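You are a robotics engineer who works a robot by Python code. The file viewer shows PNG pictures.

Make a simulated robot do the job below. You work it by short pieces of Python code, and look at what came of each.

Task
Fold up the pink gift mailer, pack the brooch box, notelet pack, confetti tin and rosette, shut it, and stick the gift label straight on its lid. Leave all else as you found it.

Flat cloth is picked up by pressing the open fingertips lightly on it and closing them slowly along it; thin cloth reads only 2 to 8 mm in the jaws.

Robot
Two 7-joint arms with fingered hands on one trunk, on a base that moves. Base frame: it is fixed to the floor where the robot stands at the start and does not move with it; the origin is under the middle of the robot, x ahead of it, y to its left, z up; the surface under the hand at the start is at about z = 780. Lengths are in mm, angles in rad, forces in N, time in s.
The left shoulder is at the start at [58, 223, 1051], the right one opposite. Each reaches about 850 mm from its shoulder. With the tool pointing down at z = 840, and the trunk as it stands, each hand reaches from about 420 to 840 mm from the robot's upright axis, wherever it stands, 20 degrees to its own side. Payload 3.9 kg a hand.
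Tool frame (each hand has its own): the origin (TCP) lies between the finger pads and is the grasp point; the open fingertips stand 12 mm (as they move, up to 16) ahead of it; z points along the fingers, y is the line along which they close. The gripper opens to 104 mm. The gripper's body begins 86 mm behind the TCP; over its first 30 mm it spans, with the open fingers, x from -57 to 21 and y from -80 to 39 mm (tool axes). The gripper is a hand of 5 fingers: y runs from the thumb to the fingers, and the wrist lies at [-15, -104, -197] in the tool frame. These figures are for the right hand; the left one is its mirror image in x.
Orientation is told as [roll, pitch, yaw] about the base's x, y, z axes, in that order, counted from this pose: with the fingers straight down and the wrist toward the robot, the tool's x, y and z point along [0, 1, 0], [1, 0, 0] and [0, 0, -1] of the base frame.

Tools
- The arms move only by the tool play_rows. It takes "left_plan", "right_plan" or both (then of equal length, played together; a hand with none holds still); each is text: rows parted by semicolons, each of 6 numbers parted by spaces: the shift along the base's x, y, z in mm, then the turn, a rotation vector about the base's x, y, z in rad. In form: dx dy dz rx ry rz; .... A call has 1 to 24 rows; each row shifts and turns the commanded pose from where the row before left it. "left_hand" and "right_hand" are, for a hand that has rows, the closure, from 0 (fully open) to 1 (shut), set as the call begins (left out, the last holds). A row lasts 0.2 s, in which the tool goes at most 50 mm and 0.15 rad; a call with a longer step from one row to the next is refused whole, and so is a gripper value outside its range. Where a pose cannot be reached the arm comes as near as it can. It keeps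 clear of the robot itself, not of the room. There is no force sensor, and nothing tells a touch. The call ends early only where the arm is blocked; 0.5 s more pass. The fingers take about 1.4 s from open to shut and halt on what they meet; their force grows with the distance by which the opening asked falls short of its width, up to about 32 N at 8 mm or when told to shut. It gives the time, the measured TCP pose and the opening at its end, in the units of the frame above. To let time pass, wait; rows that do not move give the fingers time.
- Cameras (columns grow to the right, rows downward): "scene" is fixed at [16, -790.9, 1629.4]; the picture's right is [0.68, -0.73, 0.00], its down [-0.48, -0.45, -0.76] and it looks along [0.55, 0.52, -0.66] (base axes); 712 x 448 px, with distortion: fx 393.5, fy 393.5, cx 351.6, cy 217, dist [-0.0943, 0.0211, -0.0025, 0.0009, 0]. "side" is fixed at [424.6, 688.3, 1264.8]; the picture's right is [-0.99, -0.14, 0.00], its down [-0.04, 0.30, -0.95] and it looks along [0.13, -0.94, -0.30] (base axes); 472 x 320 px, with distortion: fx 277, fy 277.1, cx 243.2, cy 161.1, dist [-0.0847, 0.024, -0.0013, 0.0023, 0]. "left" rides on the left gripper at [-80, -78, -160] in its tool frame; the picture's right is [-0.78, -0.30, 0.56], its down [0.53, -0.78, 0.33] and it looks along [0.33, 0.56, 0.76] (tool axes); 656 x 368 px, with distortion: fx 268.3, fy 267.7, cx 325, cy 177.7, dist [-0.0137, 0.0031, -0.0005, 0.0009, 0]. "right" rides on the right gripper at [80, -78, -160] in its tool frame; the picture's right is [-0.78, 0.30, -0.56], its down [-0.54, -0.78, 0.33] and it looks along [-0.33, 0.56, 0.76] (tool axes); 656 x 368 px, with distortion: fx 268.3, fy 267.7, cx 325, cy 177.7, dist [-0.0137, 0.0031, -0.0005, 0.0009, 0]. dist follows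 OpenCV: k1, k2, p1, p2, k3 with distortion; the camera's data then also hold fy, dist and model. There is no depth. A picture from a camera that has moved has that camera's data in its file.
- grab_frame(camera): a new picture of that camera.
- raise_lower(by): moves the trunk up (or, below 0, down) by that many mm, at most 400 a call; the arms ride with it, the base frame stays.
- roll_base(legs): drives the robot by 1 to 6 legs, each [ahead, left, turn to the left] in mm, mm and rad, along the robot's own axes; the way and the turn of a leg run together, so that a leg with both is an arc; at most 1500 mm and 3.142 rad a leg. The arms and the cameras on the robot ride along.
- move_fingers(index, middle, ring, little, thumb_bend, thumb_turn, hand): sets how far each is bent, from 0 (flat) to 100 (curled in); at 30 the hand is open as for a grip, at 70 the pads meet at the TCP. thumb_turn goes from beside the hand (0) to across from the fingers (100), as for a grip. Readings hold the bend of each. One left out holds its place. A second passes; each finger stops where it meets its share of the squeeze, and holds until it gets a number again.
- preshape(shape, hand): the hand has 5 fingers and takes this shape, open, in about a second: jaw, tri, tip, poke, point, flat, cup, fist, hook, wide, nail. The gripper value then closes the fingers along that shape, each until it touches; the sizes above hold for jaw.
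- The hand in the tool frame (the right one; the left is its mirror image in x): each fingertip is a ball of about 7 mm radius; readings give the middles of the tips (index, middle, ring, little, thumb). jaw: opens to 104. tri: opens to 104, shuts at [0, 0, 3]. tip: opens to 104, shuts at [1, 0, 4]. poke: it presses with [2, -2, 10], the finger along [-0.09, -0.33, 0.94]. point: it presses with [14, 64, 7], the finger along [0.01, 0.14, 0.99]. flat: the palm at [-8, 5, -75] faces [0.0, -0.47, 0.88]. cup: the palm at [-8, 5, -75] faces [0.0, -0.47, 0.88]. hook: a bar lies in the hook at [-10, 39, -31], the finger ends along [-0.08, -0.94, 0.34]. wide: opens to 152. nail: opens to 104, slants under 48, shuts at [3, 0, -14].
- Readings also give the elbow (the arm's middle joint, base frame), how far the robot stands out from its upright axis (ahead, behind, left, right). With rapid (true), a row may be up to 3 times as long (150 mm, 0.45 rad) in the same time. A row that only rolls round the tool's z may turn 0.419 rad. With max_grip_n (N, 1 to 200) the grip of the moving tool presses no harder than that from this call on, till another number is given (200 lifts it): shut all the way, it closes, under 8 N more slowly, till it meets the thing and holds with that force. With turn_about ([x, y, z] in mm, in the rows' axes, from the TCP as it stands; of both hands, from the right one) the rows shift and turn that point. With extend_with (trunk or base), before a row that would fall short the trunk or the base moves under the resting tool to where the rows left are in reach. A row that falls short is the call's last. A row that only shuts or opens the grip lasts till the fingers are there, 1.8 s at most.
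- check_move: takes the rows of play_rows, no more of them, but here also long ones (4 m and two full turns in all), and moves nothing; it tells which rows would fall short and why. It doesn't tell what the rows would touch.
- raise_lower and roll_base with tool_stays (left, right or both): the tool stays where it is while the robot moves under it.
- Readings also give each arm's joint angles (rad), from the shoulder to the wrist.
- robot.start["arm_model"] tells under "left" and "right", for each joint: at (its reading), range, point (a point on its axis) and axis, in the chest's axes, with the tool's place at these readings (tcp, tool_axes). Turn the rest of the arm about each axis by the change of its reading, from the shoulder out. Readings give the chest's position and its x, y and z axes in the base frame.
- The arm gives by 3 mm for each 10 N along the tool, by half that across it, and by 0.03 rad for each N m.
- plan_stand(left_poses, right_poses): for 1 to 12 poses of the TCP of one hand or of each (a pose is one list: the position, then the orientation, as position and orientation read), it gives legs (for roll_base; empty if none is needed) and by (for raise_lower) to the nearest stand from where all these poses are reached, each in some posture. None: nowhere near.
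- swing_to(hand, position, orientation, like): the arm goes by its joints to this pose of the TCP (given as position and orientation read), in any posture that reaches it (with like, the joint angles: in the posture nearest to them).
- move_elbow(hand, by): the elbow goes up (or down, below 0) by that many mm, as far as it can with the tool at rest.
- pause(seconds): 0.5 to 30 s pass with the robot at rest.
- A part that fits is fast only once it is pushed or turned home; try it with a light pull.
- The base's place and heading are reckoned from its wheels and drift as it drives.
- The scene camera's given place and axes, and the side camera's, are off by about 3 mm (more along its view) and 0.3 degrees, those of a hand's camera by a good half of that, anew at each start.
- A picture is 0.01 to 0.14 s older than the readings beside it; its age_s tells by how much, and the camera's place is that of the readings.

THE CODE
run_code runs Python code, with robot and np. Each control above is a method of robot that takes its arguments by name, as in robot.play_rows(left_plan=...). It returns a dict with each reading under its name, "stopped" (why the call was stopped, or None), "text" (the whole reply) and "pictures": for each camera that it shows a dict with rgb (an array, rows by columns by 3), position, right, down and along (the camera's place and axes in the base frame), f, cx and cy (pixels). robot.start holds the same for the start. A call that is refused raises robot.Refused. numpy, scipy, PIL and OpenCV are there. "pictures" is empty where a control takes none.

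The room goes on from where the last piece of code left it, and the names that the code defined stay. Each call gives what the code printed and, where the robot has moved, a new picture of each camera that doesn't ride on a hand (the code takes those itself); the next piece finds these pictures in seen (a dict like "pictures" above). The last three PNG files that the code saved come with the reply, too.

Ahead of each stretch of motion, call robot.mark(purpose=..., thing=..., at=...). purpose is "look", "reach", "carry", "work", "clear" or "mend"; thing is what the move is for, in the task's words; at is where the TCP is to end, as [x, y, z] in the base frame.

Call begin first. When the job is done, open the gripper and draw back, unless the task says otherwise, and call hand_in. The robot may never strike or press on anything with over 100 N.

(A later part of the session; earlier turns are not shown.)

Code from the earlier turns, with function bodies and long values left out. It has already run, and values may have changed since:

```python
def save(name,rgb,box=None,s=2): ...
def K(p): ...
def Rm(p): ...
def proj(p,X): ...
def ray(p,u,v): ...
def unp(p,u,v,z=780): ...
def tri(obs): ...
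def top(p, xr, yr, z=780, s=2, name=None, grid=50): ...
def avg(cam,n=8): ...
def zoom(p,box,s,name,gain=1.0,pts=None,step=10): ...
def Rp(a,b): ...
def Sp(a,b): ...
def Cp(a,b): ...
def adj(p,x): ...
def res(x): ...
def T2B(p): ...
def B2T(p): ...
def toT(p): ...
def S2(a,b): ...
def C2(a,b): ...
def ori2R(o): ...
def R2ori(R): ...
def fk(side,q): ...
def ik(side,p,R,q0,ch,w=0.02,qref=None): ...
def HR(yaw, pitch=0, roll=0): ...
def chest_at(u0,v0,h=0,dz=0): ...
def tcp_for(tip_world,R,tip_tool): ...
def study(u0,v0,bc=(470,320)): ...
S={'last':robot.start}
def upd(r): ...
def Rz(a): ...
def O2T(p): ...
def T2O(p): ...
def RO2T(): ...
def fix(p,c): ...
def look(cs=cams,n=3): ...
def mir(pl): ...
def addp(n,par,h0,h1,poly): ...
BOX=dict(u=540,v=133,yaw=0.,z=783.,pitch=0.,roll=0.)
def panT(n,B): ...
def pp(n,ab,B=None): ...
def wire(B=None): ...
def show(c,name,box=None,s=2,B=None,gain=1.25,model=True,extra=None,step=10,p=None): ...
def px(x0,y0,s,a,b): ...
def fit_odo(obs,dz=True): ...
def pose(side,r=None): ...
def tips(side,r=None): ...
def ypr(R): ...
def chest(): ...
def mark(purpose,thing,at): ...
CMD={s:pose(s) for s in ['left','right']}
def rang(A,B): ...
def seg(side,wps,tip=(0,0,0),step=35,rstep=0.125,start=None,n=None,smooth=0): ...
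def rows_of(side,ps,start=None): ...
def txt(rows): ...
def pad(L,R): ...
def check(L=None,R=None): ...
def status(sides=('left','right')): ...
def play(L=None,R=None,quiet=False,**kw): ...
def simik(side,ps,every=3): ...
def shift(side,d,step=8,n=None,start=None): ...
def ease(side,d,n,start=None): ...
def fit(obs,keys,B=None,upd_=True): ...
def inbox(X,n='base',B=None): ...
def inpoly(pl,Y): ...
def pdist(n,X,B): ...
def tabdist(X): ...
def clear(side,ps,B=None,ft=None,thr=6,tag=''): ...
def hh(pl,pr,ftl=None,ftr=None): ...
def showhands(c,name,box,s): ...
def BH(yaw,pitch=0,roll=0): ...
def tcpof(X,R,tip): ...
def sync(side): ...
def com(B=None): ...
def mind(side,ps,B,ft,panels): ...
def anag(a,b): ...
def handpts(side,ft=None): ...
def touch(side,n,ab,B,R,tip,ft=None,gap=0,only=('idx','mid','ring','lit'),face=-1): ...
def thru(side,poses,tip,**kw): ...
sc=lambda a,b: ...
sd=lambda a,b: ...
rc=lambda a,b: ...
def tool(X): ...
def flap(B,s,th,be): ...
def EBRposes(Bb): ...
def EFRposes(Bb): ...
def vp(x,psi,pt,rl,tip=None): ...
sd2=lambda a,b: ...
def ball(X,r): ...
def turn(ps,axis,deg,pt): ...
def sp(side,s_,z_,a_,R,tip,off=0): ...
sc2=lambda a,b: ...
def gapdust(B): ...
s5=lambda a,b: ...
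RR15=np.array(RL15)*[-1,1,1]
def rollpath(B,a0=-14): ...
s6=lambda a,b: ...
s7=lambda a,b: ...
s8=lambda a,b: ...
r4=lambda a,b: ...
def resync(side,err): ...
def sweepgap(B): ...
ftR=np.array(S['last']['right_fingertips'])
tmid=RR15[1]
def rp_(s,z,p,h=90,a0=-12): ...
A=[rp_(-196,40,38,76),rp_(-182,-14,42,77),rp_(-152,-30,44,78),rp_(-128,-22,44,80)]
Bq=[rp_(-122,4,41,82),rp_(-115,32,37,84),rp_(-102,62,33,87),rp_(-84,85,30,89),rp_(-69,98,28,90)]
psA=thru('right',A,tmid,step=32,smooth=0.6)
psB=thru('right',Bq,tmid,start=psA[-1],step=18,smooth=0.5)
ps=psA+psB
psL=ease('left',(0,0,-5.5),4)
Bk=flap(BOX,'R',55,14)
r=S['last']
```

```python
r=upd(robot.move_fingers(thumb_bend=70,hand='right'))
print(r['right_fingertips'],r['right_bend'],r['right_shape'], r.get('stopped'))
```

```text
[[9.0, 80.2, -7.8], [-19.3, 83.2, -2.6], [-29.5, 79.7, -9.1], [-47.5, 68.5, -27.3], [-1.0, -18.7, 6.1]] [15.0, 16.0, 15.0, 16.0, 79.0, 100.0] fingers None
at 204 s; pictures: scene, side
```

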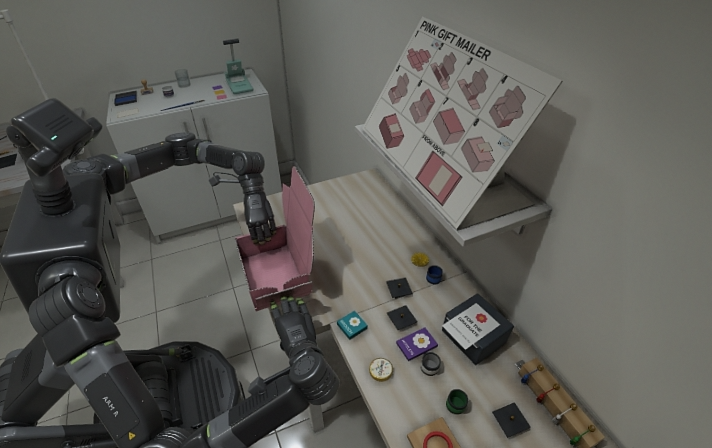

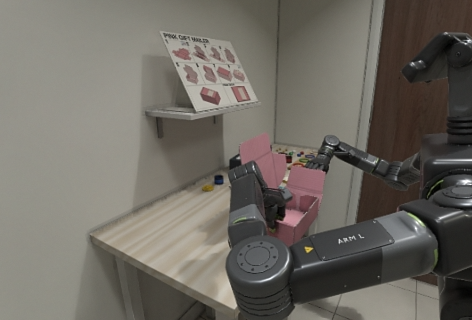

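```python
r=upd(robot.move_fingers(thumb_bend=80,hand='right'))
print(r['right_fingertips'],r['right_bend'],r['right_shape'], r.get('stopped'))
look(['right']); show('right','c.png',box=(250,100,450,300),s=4,model=False,extra=[])
```

```text
[[9.0, 80.2, -7.8], [-19.0, 82.6, -0.4], [-31.2, 79.5, -9.4], [-47.5, 68.5, -27.3], [1.2, -4.6, 3.5]] [15.0, 16.0, 16.0, 16.0, 89.0, 100.0] fingers None
at 205 s; pictures: scene, side, c.png
```

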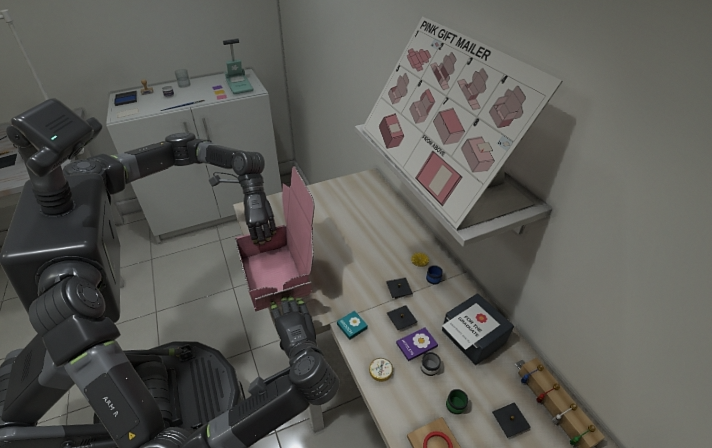

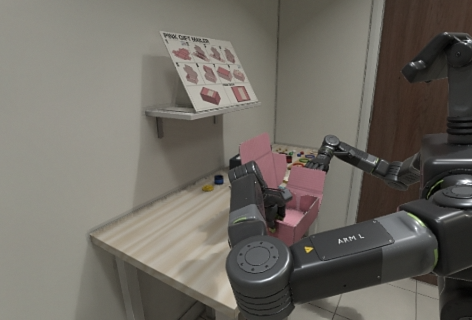

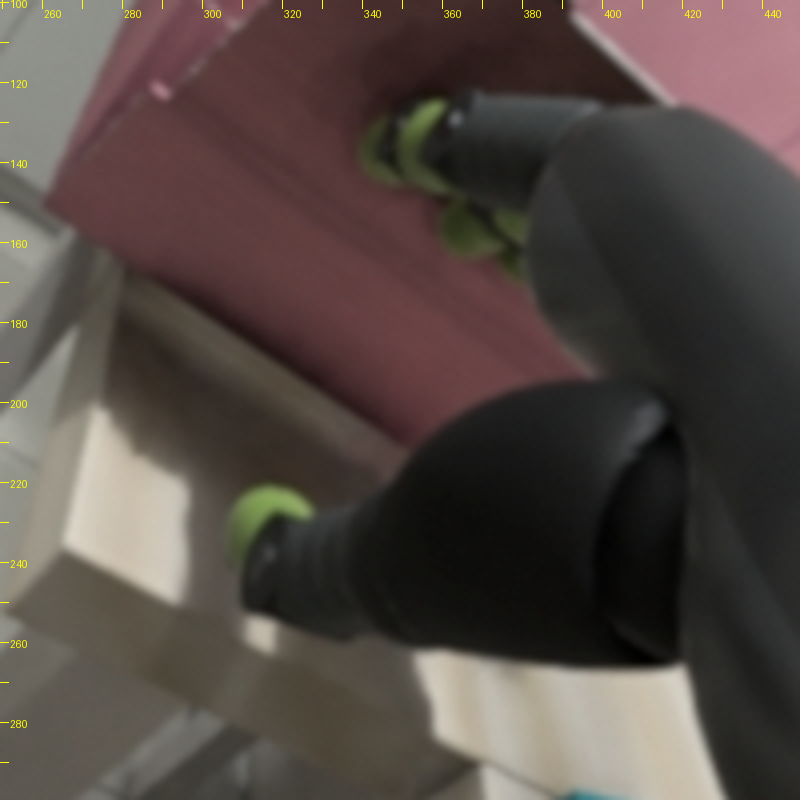

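```python
off=np.array([-1.5,1.8,2.3]); R28=BH(90,28,0)
tmid=np.array([-12,83,-2.])
C=[sp('right',s,z,-12,R28,tmid,off) for s,z in [(-45,110),(0,116),(32,110),(52,97),(65,82)]]
psC=thru('right',C,tmid,step=15,smooth=0.5); print(len(psC))
Bk=flap(BOX,'R',89,95)
clear('right',(psC[-1][0]+off,R28),Bk,thr=12)
print([inbox(psC[-1][0]+off+R28@t).round(1) for t in np.array(S['last']['right_fingertips'])])
mark('work','pink gift mailer right side wall (roll over the ears)',psC[-1][0])
play(R=psC)
look()
show('scene','a.png',box=(230,200,350,340),s=7,B=Bk)
show('left','b.png',box=(130,0,450,240),s=3,B=Bk)
show('right','c.png',s=1.5,B=Bk)
print([inbox(t).round(1) for t in tips('right')])
```

```text
10
 | earFR:thumbTIP 4o; outR:thumbTIP 0o; inR:midTIP -5o
[array([-33. , -49.7,  85.8]), array([ -5. , -44.1,  80.4]), array([  7.2, -51.1,  86.9]), array([ 23.5, -69.2,  97.5]), array([ -25.2, -119.3,   36. ])]
left tcp [404.  146.5 833.7] [-97.    4.2   0.2] err [0.1 1.6 5.3] [-0.1 -0.2  0.1] q [ 1.45  0.69 -1.27  1.76  1.84 -1.16 -0.74] gap 2.5 bend [70.0, 69.0, 70.0, 71.0, 67.0, 100.0]
   tips [[396.7, 139.7, 831.0], [414.9, 137.3, 830.6], [430.6, 136.0, 834.1], [445.2, 136.3, 848.0], [405.3, 156.2, 831.1]]
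right tcp [390.  -73.6 826.8] [88.8 28.3 -0.2] err [-3.3  3.   4.8] [ 0.3 -0.2 -0.2] q [ 0.64  0.76 -0.29  1.79  1.9  -1.39 -1.03] gap 66.4 bend [14.0, 18.0, 15.0, 15.0, 84.0, 85.0]
   tips [[381.9, -7.3, 873.6], [408.3, -3.8, 863.7], [421.8, -7.8, 872.8], [439.7, -28.4, 882.6], [385.4, -74.3, 827.6]]
[array([-35.2, -49.6,  90.6]), array([ -8.9, -45.5,  80.7]), array([  4.7, -49.3,  89.8]), array([ 23. , -69.6,  99.6]), array([ -30.5, -116.5,   44.6])]
at 208 s; pictures: scene, side, a.png, b.png, c.png
```

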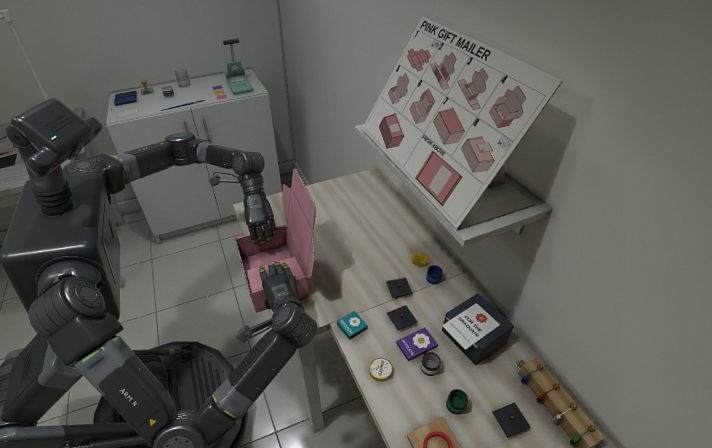

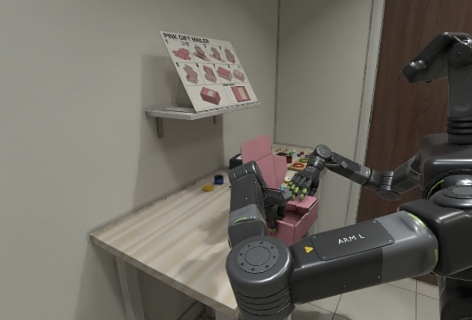

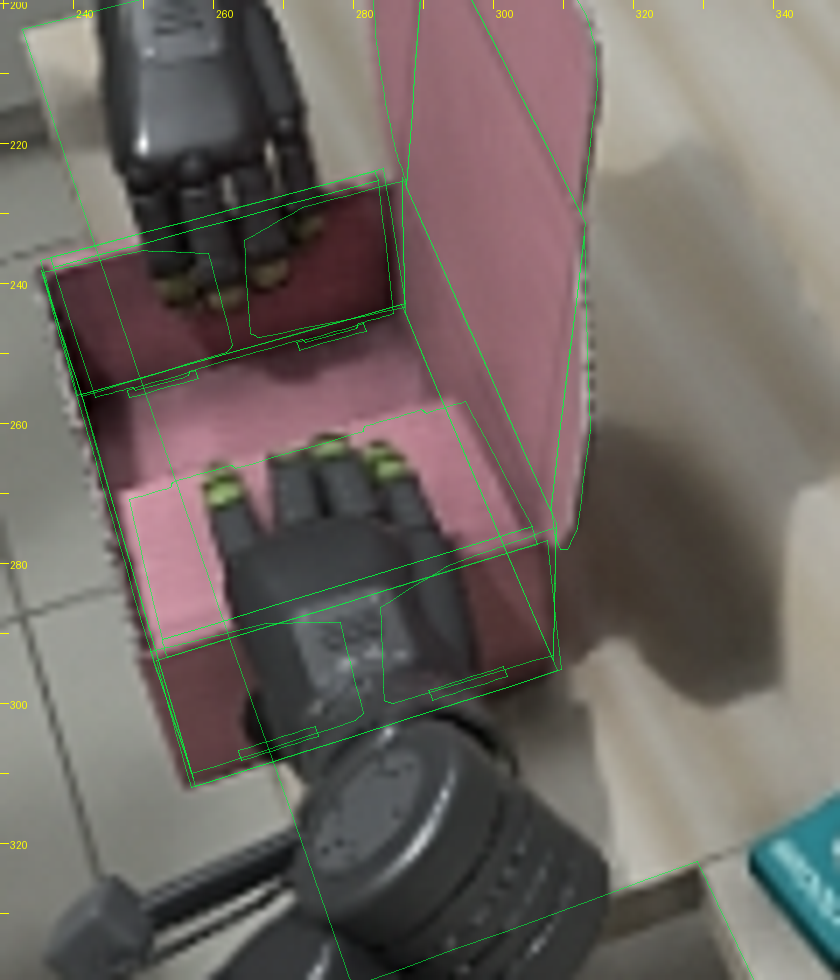

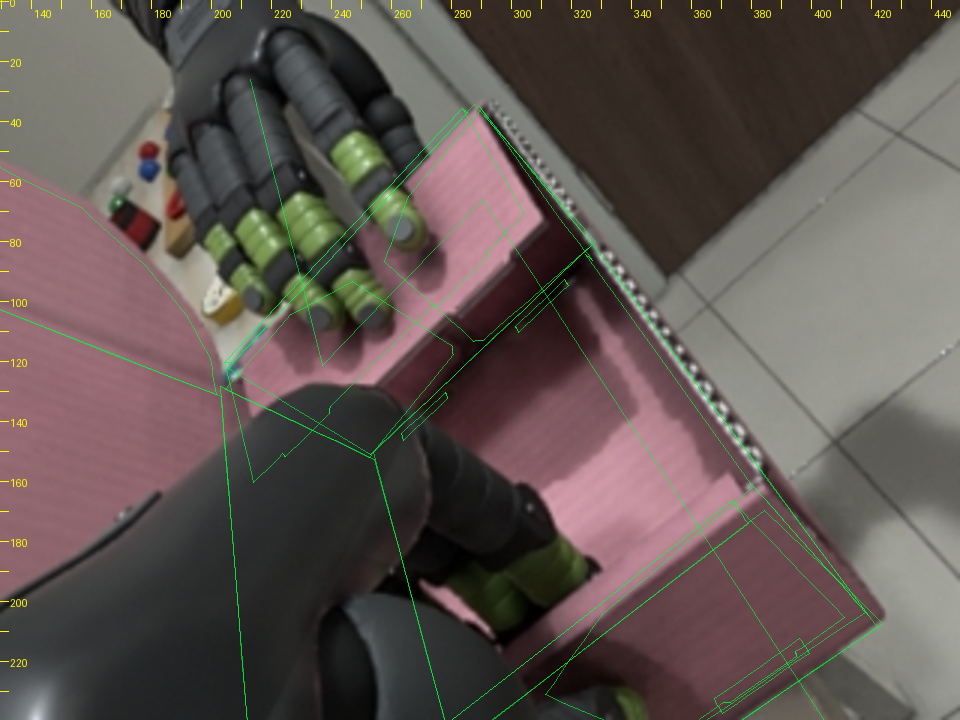

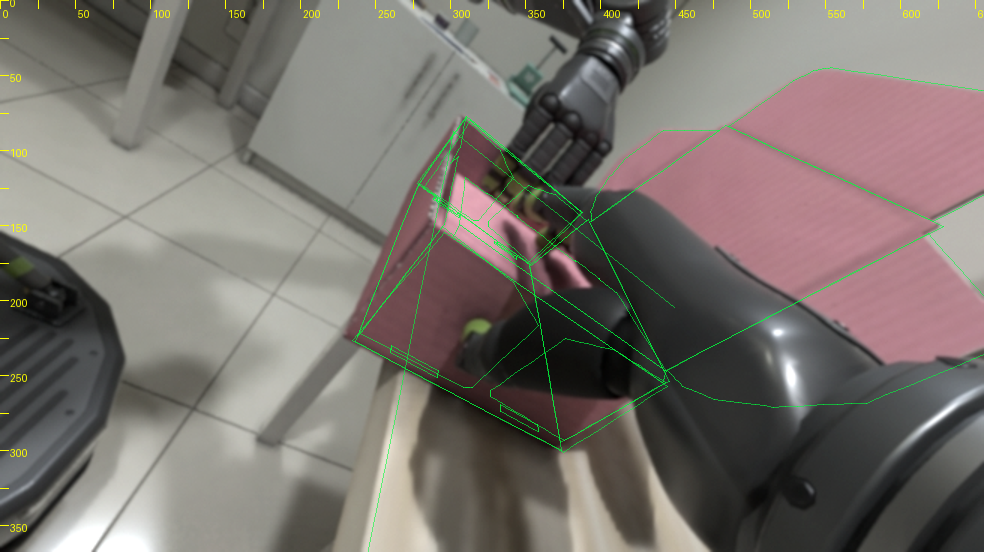

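```python
r=upd(robot.move_fingers(index=55,middle=55,ring=55,little=55,hand='right'))
status(['right']); print([inbox(t).round(1) for t in tips('right')]); print(r['right_fingertips'])
look()
Bk=flap(BOX,'R',89,160)
show('scene','a.png',box=(230,200,350,340),s=7,B=Bk)
show('left','b.png',box=(170,0,400,200),s=4.5,B=Bk,model=False)
show('right','c.png',s=1.5,B=Bk)
```

```text
right tcp [390.1 -74.3 826.6] [89.  27.9 -0.2] err [-3.2  2.2  4.6] [-0.1 -0.1 -0. ] q [ 0.64  0.76 -0.3   1.79  1.9  -1.39 -1.02] gap 23.0 bend [44.0, 29.0, 46.0, 49.0, 77.0, 99.0]
   tips [[383.0, -37.9, 838.6], [400.1, -19.3, 851.0], [421.9, -40.0, 839.7], [434.2, -49.3, 854.0], [383.2, -73.5, 827.9]]
[array([-33.6, -80.1,  55.6]), array([-16.8, -61.2,  68. ]), array([  5.3, -81.5,  56.7]), array([ 17.9, -90.5,  71. ]), array([ -32.7, -115.8,   44.9])]
[[7.8, 37.7, 6.4], [-9.0, 60.2, 4.3], [-31.1, 37.0, 4.9], [-43.7, 35.7, -12.0], [6.9, 1.2, -0.8]]
at 209 s; pictures: scene, side, a.png, b.png, c.png
```

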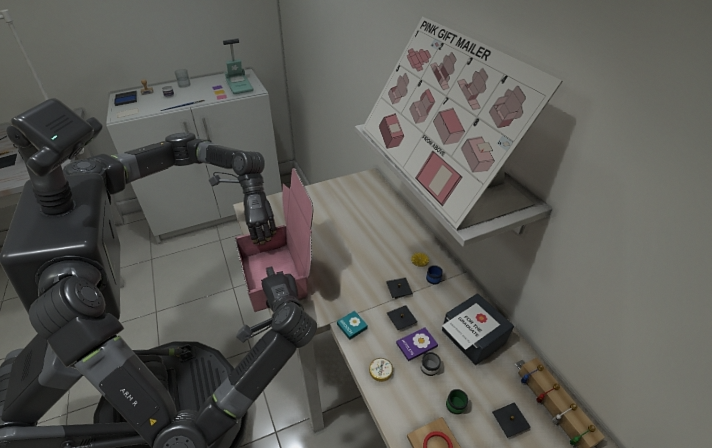

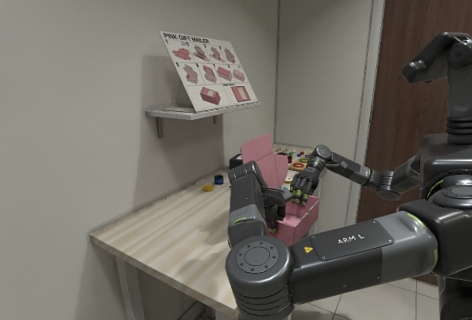

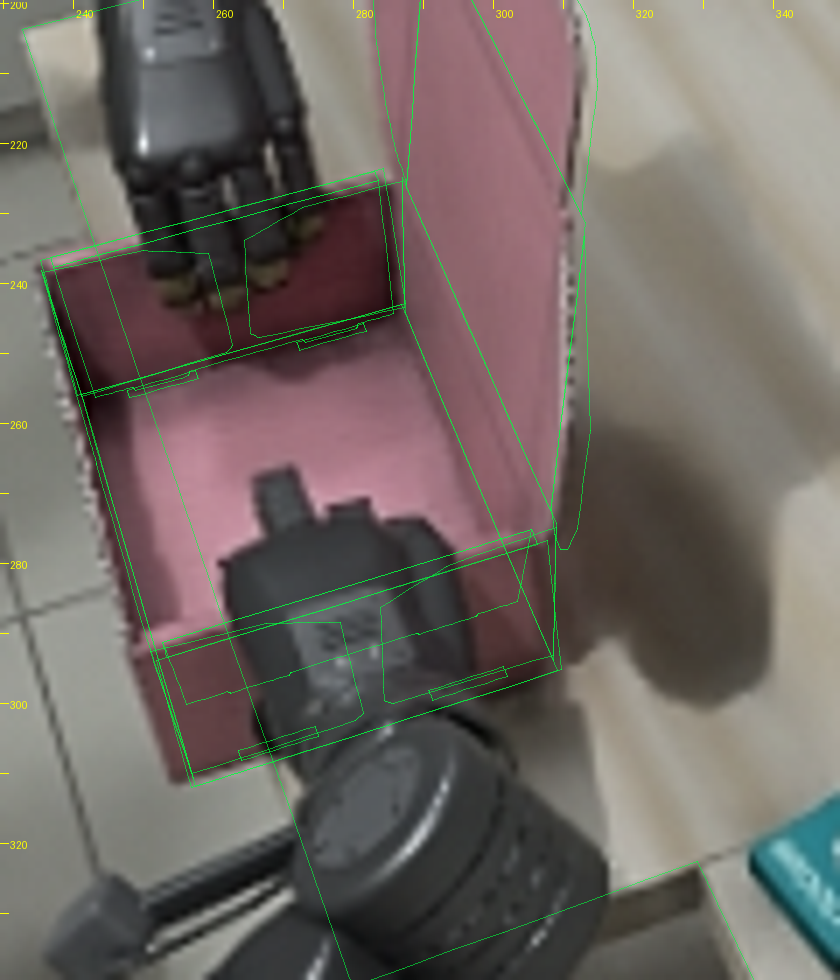

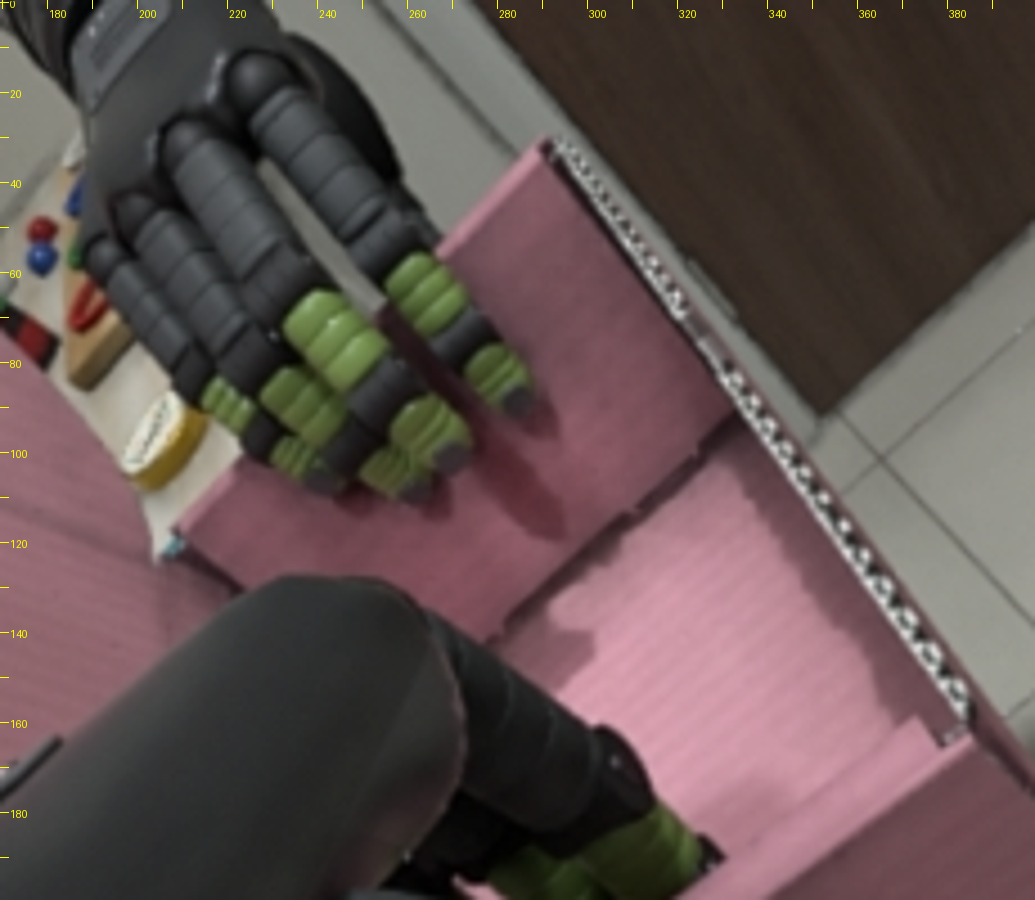

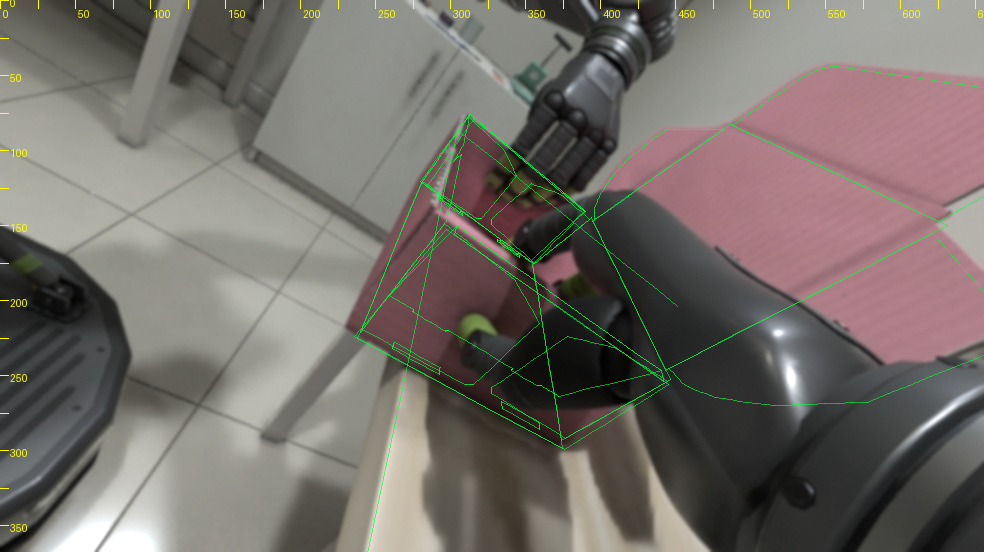

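```python
s9=lambda a,b:px(230,200,7,a,b); l4=lambda a,b:px(170,0,4.5,a,b)
BOX.update(outR=90,spR=75,inR=70)
obs=[('scene',s9(173,783),'outR',(-73,-109.5,-1.4)),('scene',s9(133,650),'outR',(-73,-187,-1.4)),('scene',s9(36,266),'outL',(-73,187,-1.4)),('right',rc(346,329),'outR',(-73,-109.5,-1.4)),('right',rc(430,207),'outR',(-73,-187,-1.4)),('left',l4(546,135),'outR',(-69,-187)),('left',l4(172,528),'outR',(69,-187))]
fit(obs,['u','v','yaw'])
tt=np.array(S['last']['right_fingertips'][4]); print([inbox(t).round(1) for t in tips('right')])
R4=BH(90,4,0); tth=np.array([3,-1.,1.])
off=np.array([-2,1.8,2.5])
D=[sp('right',-9.5,36,-25,BH(90,17,0),tth,off),sp('right',-9.5,28,-25,R4,tth,off)]
psD=thru('right',D,tth,step=6,rstep=0.07); print(len(psD))
clear('right',(psD[-1][0]+off,R4),flap(BOX,'R',90,168),thr=10)
print(hh(pose('left'),psD[-1])); check(R=psD)
```

```text
{'u': 413.3, 'v': 43.2, 'yaw': -2.8} res [-0.6, 1.0, -0.2, 1.4, -0.1, -1.8, -2.9, -2.3, 0.9, 4.8, -0.3, 3.9, 2.9, 0.0]
[array([-26.3, -82.5,  55.6]), array([-10.1, -63.1,  68. ]), array([ 12.6, -82.6,  56.7]), array([ 25.4, -91.3,  71. ]), array([ -24.3, -118. ,   44.9])]
7
 | earFR:thumbTIP 2o; earBR:litP 10i; outR:thumbTIP -1o; spR:litP 3o; inR:ringTIP 3o
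midP-midP 97
every row is in reach
right fingertips at the last pose, as now bent (base frame): [[343.0, -184.0, 809.0], [368.0, -167.0, 813.0], [375.0, -200.0, 811.0], [389.0, -206.0, 827.0], [329.0, -213.0, 814.0]]
at 209 s; pictures: scene, side
```

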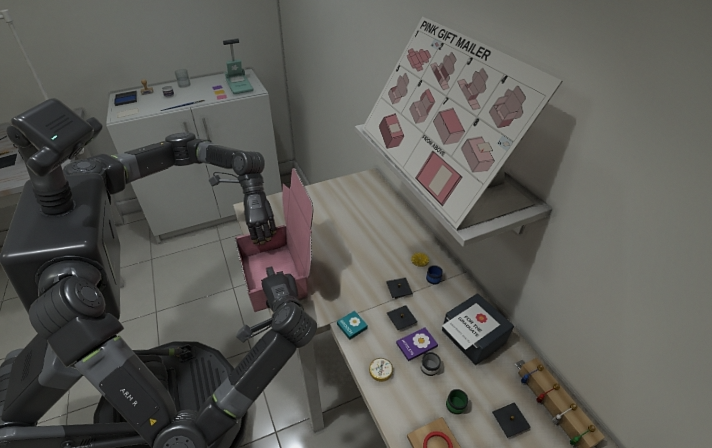

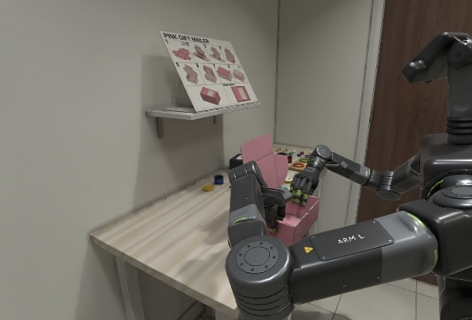

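```python
mark('work','pink gift mailer right inner wall (bring down)',psD[-1][0])
play(R=psD)
print([inbox(t).round(1) for t in tips('right')]); print(S['last']['right_fingertips'])
look()
Bk=flap(BOX,'R',90,168)
show('scene','a.png',box=(230,200,350,340),s=7,B=Bk)
show('left','b.png',box=(170,0,400,200),s=4.5,B=Bk,model=False)
show('right','c.png',s=1.5,B=Bk)
```

```text
left tcp [404.3 145.3 833.3] [-97.4   3.8   0.2] err [0.4 0.4 4.9] [ 0.3 -0.3 -0.3] q [ 1.45  0.69 -1.27  1.76  1.84 -1.17 -0.75] gap 2.6 bend [70.0, 69.0, 70.0, 71.0, 67.0, 100.0]
   tips [[397.9, 138.3, 831.0], [414.1, 136.5, 828.9], [431.2, 136.4, 834.0], [445.2, 136.0, 846.7], [406.1, 156.7, 830.7]]
right tcp [386.5 -78.2 820.3] [87.3  4.9 -0.8] err [-1.  -2.8 10.7] [ 0.8 -0.8  0.1] q [ 0.86  0.79 -0.51  1.92  1.6  -1.51 -0.72] gap 16.6 bend [45.0, 29.0, 46.0, 50.0, 81.0, 100.0]
   tips [[381.0, -40.0, 817.4], [398.4, -18.4, 821.3], [416.6, -42.7, 820.7], [431.9, -46.1, 835.2], [382.9, -71.8, 823.6]]
[array([-28.2, -84.7,  34.4]), array([-11.9, -62.2,  38.3]), array([  7.5, -85.6,  37.7]), array([ 23. , -88.3,  52.2]), array([ -24.7, -116.4,   40.6])]
[[7.4, 37.5, 6.0], [-9.0, 60.2, 4.3], [-28.3, 36.8, 3.1], [-44.0, 35.3, -11.3], [3.9, 6.5, -2.8]]
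at 211 s; pictures: scene, side, a.png, b.png, c.png
```

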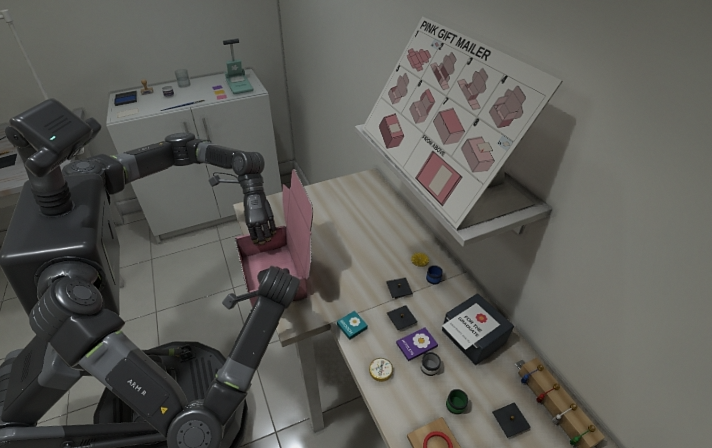

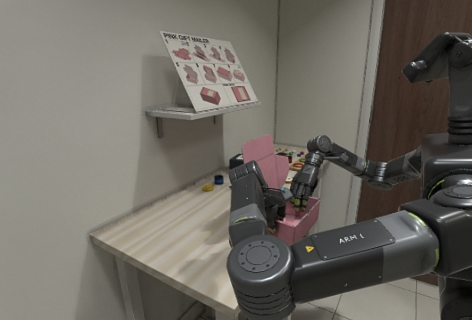

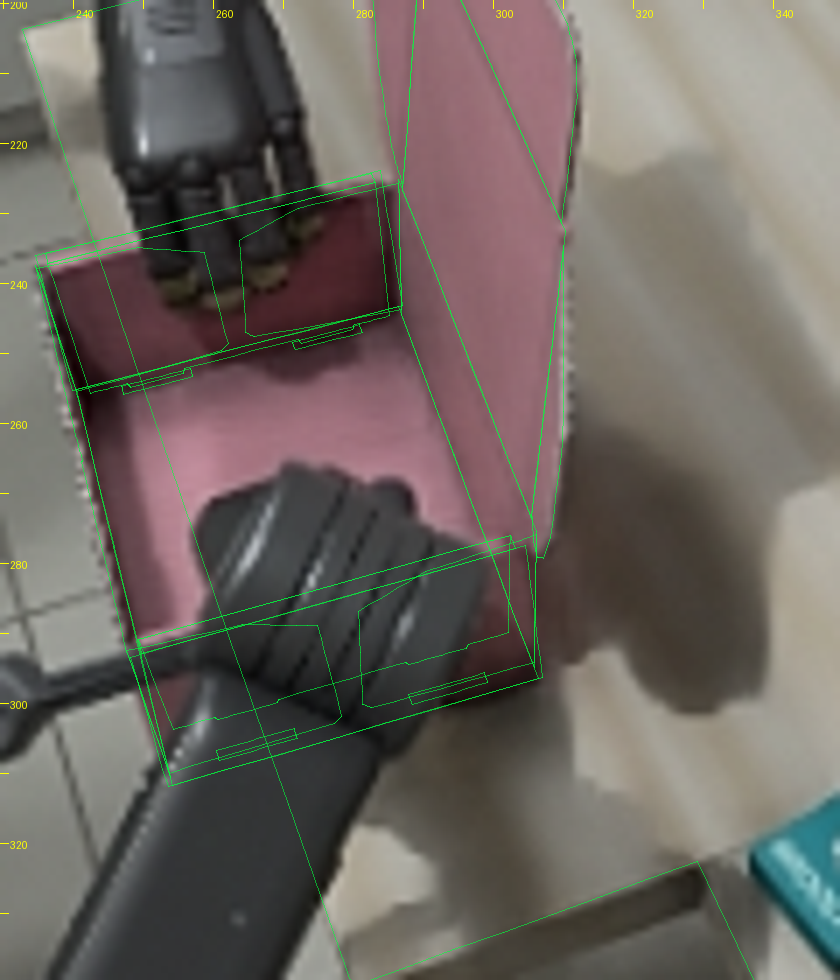

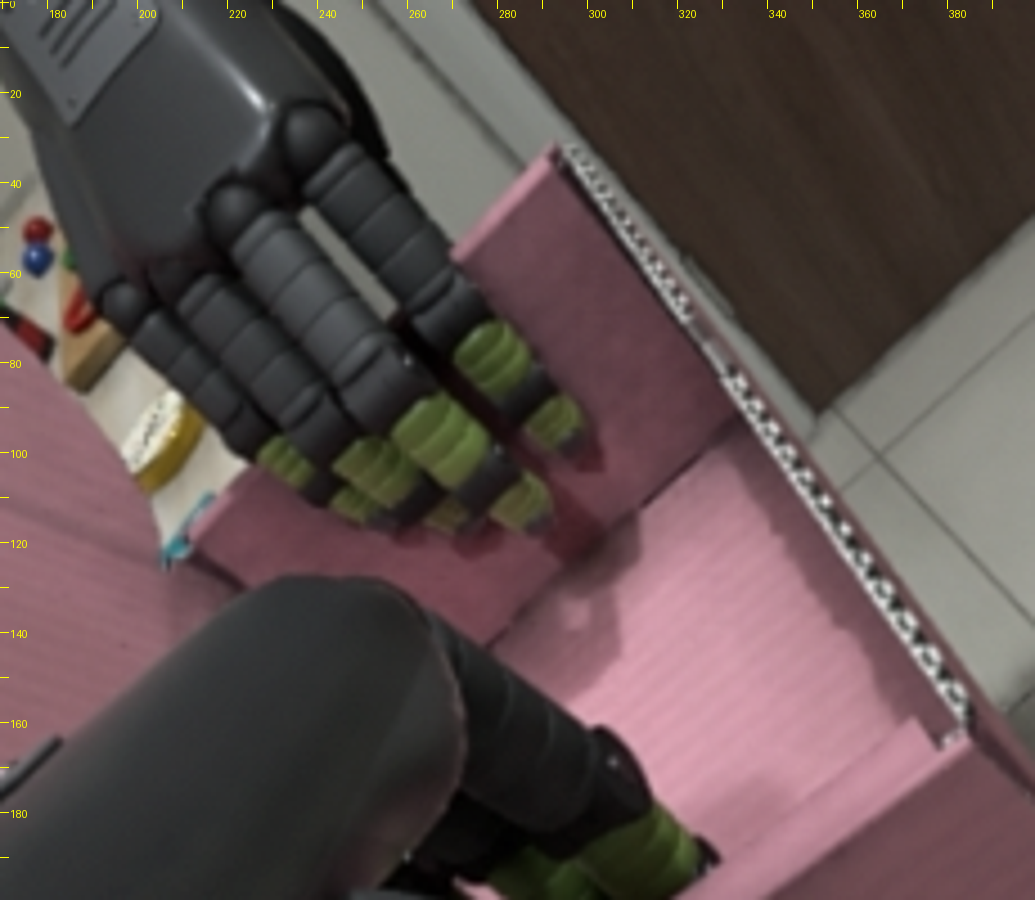

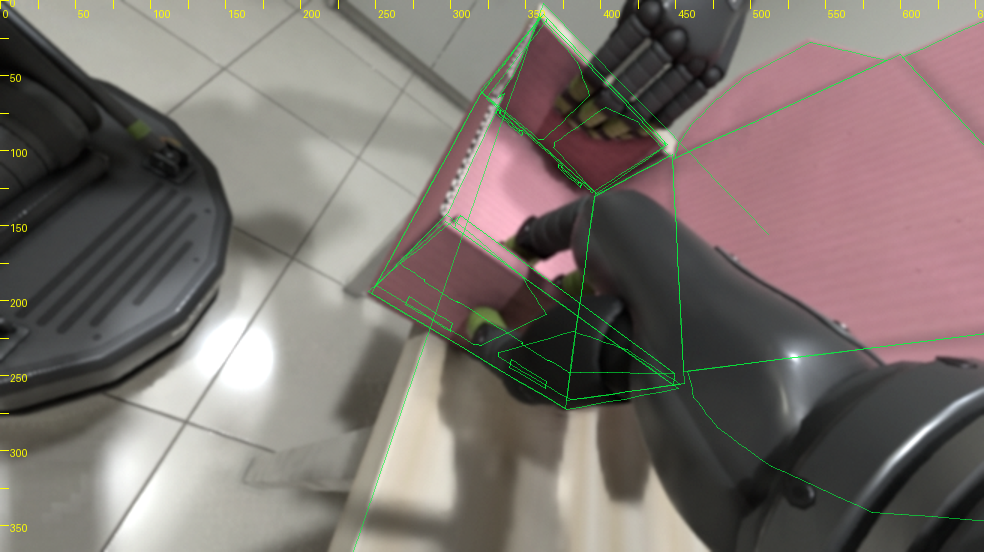

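```python
pe=sp('right',2.0,31,-25,R4,np.zeros(3),np.array([-1.5,1.5,2.0]))
p0=CMD['right'][0]; d=pe[0]-p0; print(d)
ps=[(p0+np.array([0,0,d[2]]),R4)]+[(p0+np.array([d[0]*t,d[1]*t,d[2]]),R4) for t in (0.3,0.65,1,1,1,1,1)]
mark('work','pink gift mailer right inner wall (press tabs into slots)',pe[0])
play(R=ps,right_hand=1.0)
print([inbox(t).round(1) for t in tips('right')]); print(S['last']['right_fingertips'])
look()
Bk=flap(BOX,'R',90,180)
show('scene','a.png',box=(230,200,350,340),s=7,B=Bk)
show('left','b.png',box=(170,0,400,200),s=4.5,B=Bk,model=False)
show('right','c.png',s=1.5,B=Bk)
```

```text
[-2.97996925 11.00611999  2.43267948]
left tcp [406.1 147.7 834.3] [-97.4   4.    0.3] err [2.2 2.8 5.9] [ 0.1 -0.4 -0.3] q [ 1.45  0.69 -1.27  1.76  1.84 -1.17 -0.74] gap 2.5 bend [70.0, 70.0, 70.0, 71.0, 67.0, 100.0]
   tips [[398.5, 140.8, 832.1], [415.9, 138.9, 830.0], [432.8, 138.0, 834.5], [447.0, 138.4, 847.8], [407.9, 159.1, 831.7]]
right tcp [382.4 -63.7 816.3] [87.1  3.9 -0.2] err [-2.2  0.7  4.3] [-0.1 -0.2 -0.2] q [ 0.86  0.77 -0.54  1.94  1.56 -1.5  -0.68] gap 50.9 bend [41.0, 40.0, 43.0, 43.0, 67.0, 100.0]
   tips [[379.0, -19.8, 814.9], [396.1, -18.9, 815.3], [412.8, -21.9, 819.8], [427.6, -22.7, 832.9], [381.6, -73.0, 815.4]]
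[array([-31.1, -64.6,  31.9]), array([-14.1, -62.8,  32.3]), array([  2.6, -65.1,  36.8]), array([ 17.5, -65.1,  49.9]), array([ -26. , -117.6,   32.4])]
[[5.6, 43.5, 4.3], [-11.4, 45.3, 4.1], [-28.2, 43.4, -0.4], [-43.1, 44.3, -13.4], [0.3, -9.4, 0.3]]
at 215 s; pictures: scene, side, a.png, b.png, c.png
```

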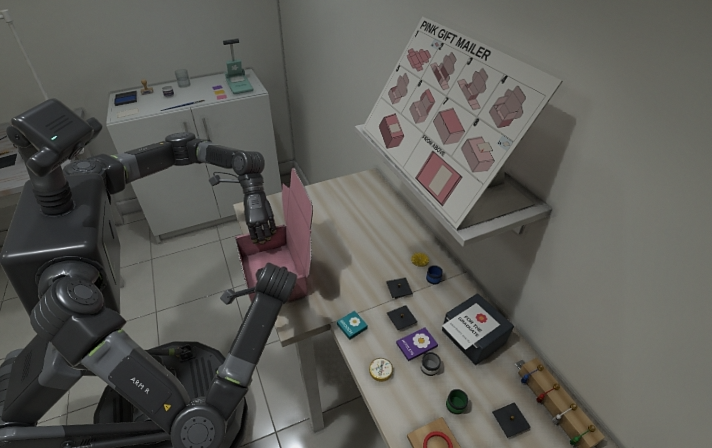

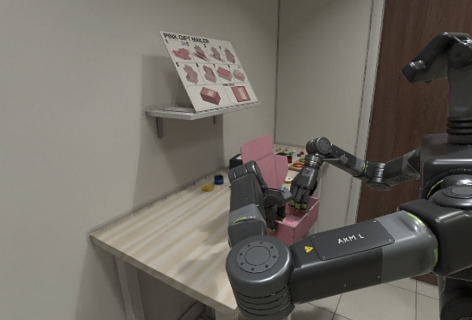

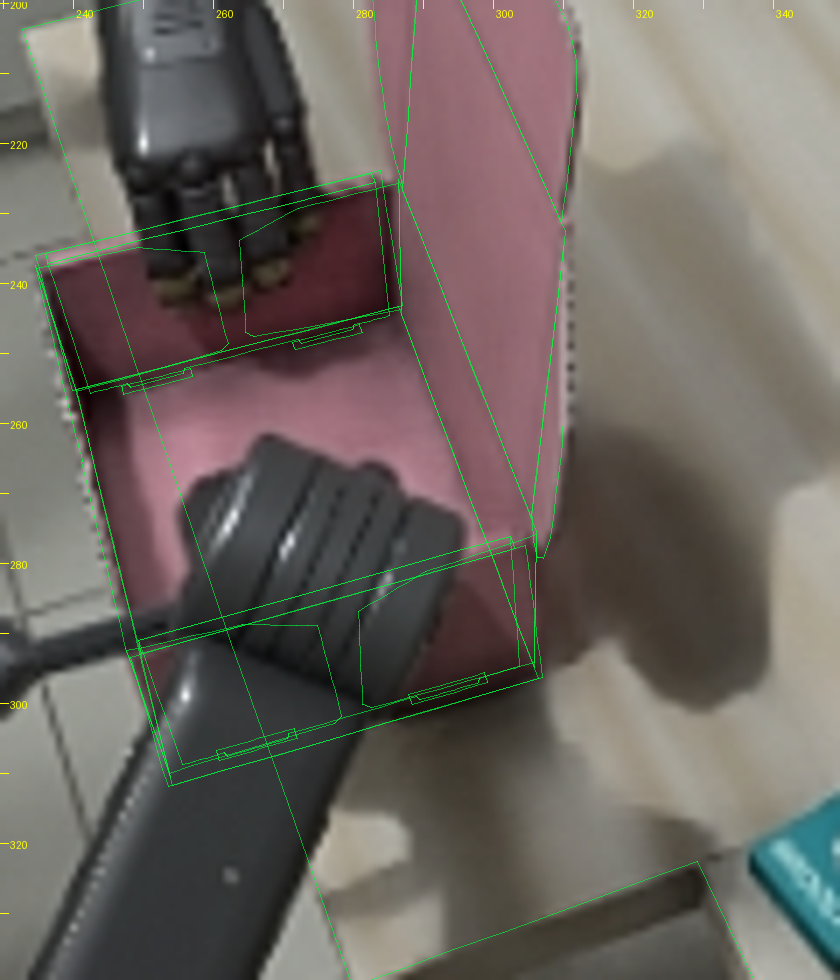

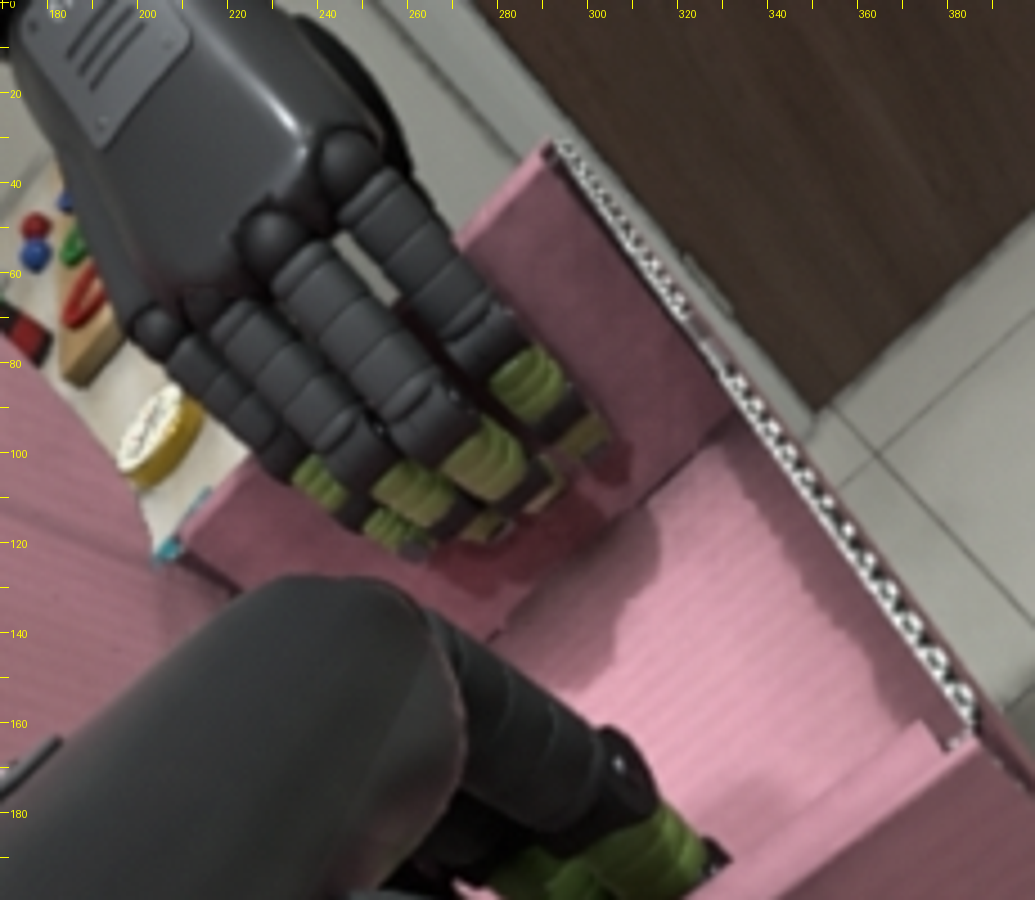

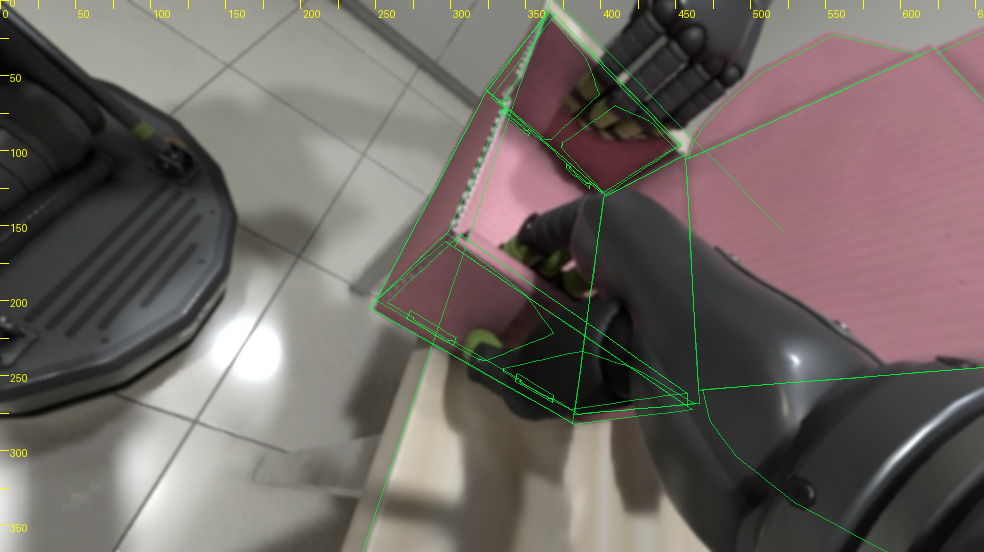

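```python
print(S['last']['text'])
g=robot.grab_frame(camera='side'); print(g['text'])
show('side','b.png',box=(250,160,350,250),s=9,model=False)
```

```text
clock: 213.2
left_position: [439.1, -21.3, 834.3]
left_orientation: [0.006, -0.069, -2.099]
left_finger_gap: 2.5
left_shape: wide
left_bend: [70.0, 70.0, 70.0, 71.0, 67.0, 100.0]
left_fingertips: [[-6.7, 7.6, 2.7], [10.8, 7.1, 4.9], [27.7, 6.1, 0.4], [41.8, 4.8, -12.9], [0.3, -11.7, 1.8]]
left_joint angles: [1.45, 0.691, -1.272, 1.763, 1.836, -1.166, -0.744]
left_elbow: [442.6, 366.2, 984.9]
right_position: [335.2, -206.9, 816.3]
right_orientation: [-0.004, -0.068, 1.121]
right_finger_gap: 50.9
right_shape: wide
right_bend: [41.0, 40.0, 43.0, 43.0, 67.0, 100.0]
right_fingertips: [[5.6, 43.5, 4.3], [-11.4, 45.3, 4.1], [-28.2, 43.4, -0.4], [-43.1, 44.3, -13.4], [0.3, -9.4, 0.3]]
right_joint angles: [0.86, 0.766, -0.538, 1.944, 1.562, -1.503, -0.675]
right_elbow: [36.9, -393.3, 875.7]
right joints allow a turn about the tool's z of: [1.745, -2.793]
trunk travel left (down, up): [-176.0, 216.0]
robot x, y, heading: [-6.7, 100.5, -0.394]
stands out: [541.0, 423.0, 490.0, 524.0]
chest position: [11.5, 94.9, 1057.7]
chest axes: [[0.9109, -0.3777, -0.1661], [0.3831, 0.9237, 0.0003], [0.1533, -0.0639, 0.9861]]
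taken
at 215 s; pictures: b.png
```

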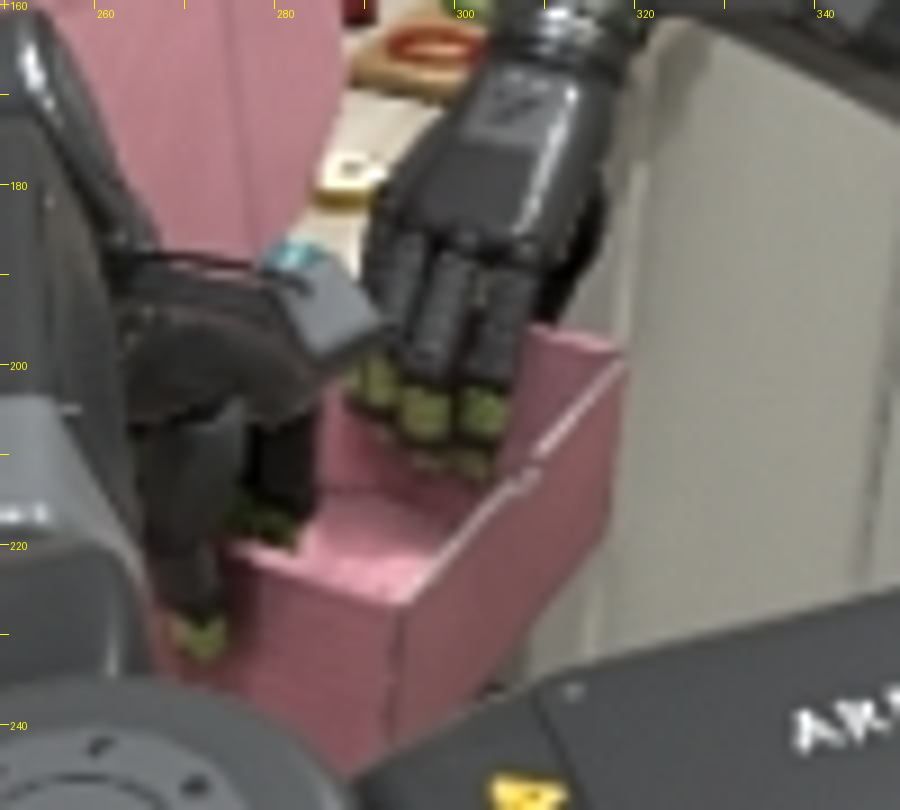

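```python
play(R=[CMD['right']]*2,right_hand=1.0)
print([inbox(t).round(1) for t in tips('right')]); print(S['last']['right_fingertips'],S['last']['clock'])
look()
show('left','b.png',box=(170,0,400,200),s=4.5,B=Bk,model=False)
show('right','c.png',s=1.5,B=Bk)
```

```text
left tcp [404.9 147.6 832.5] [-97.2   3.8   0.2] err [1.  2.7 4.1] [ 0.3 -0.3 -0. ] q [ 1.45  0.69 -1.27  1.76  1.84 -1.17 -0.74] gap 2.0 bend [71.0, 70.0, 71.0, 72.0, 66.0, 100.0]
   tips [[397.7, 141.1, 830.0], [414.4, 140.2, 829.2], [431.3, 139.1, 832.9], [445.8, 138.7, 846.1], [406.4, 158.8, 828.9]]
right tcp [384.2 -68.5 815.4] [86.9  3.4 -0. ] err [-0.4 -4.   3.4] [-0.6  0.  -0.3] q [ 0.86  0.77 -0.54  1.94  1.56 -1.51 -0.68] gap 23.3 bend [53.0, 52.0, 52.0, 50.0, 78.0, 100.0]
   tips [[379.1, -38.2, 813.2], [396.7, -38.2, 813.5], [414.1, -39.1, 816.6], [429.1, -35.6, 829.5], [383.5, -67.1, 815.2]]
[array([-30.2, -83. ,  30.2]), array([-12.6, -82.2,  30.5]), array([  4.8, -82.2,  33.6]), array([ 19.6, -77.9,  46.5]), array([ -24.3, -111.7,   32.2])]
[[6.7, 29.8, 4.0], [-10.9, 30.7, 3.7], [-28.3, 30.9, 0.7], [-43.1, 36.0, -12.0], [0.7, 1.3, 0.3]] 215.5
at 216 s; pictures: scene, side, b.png, c.png
```

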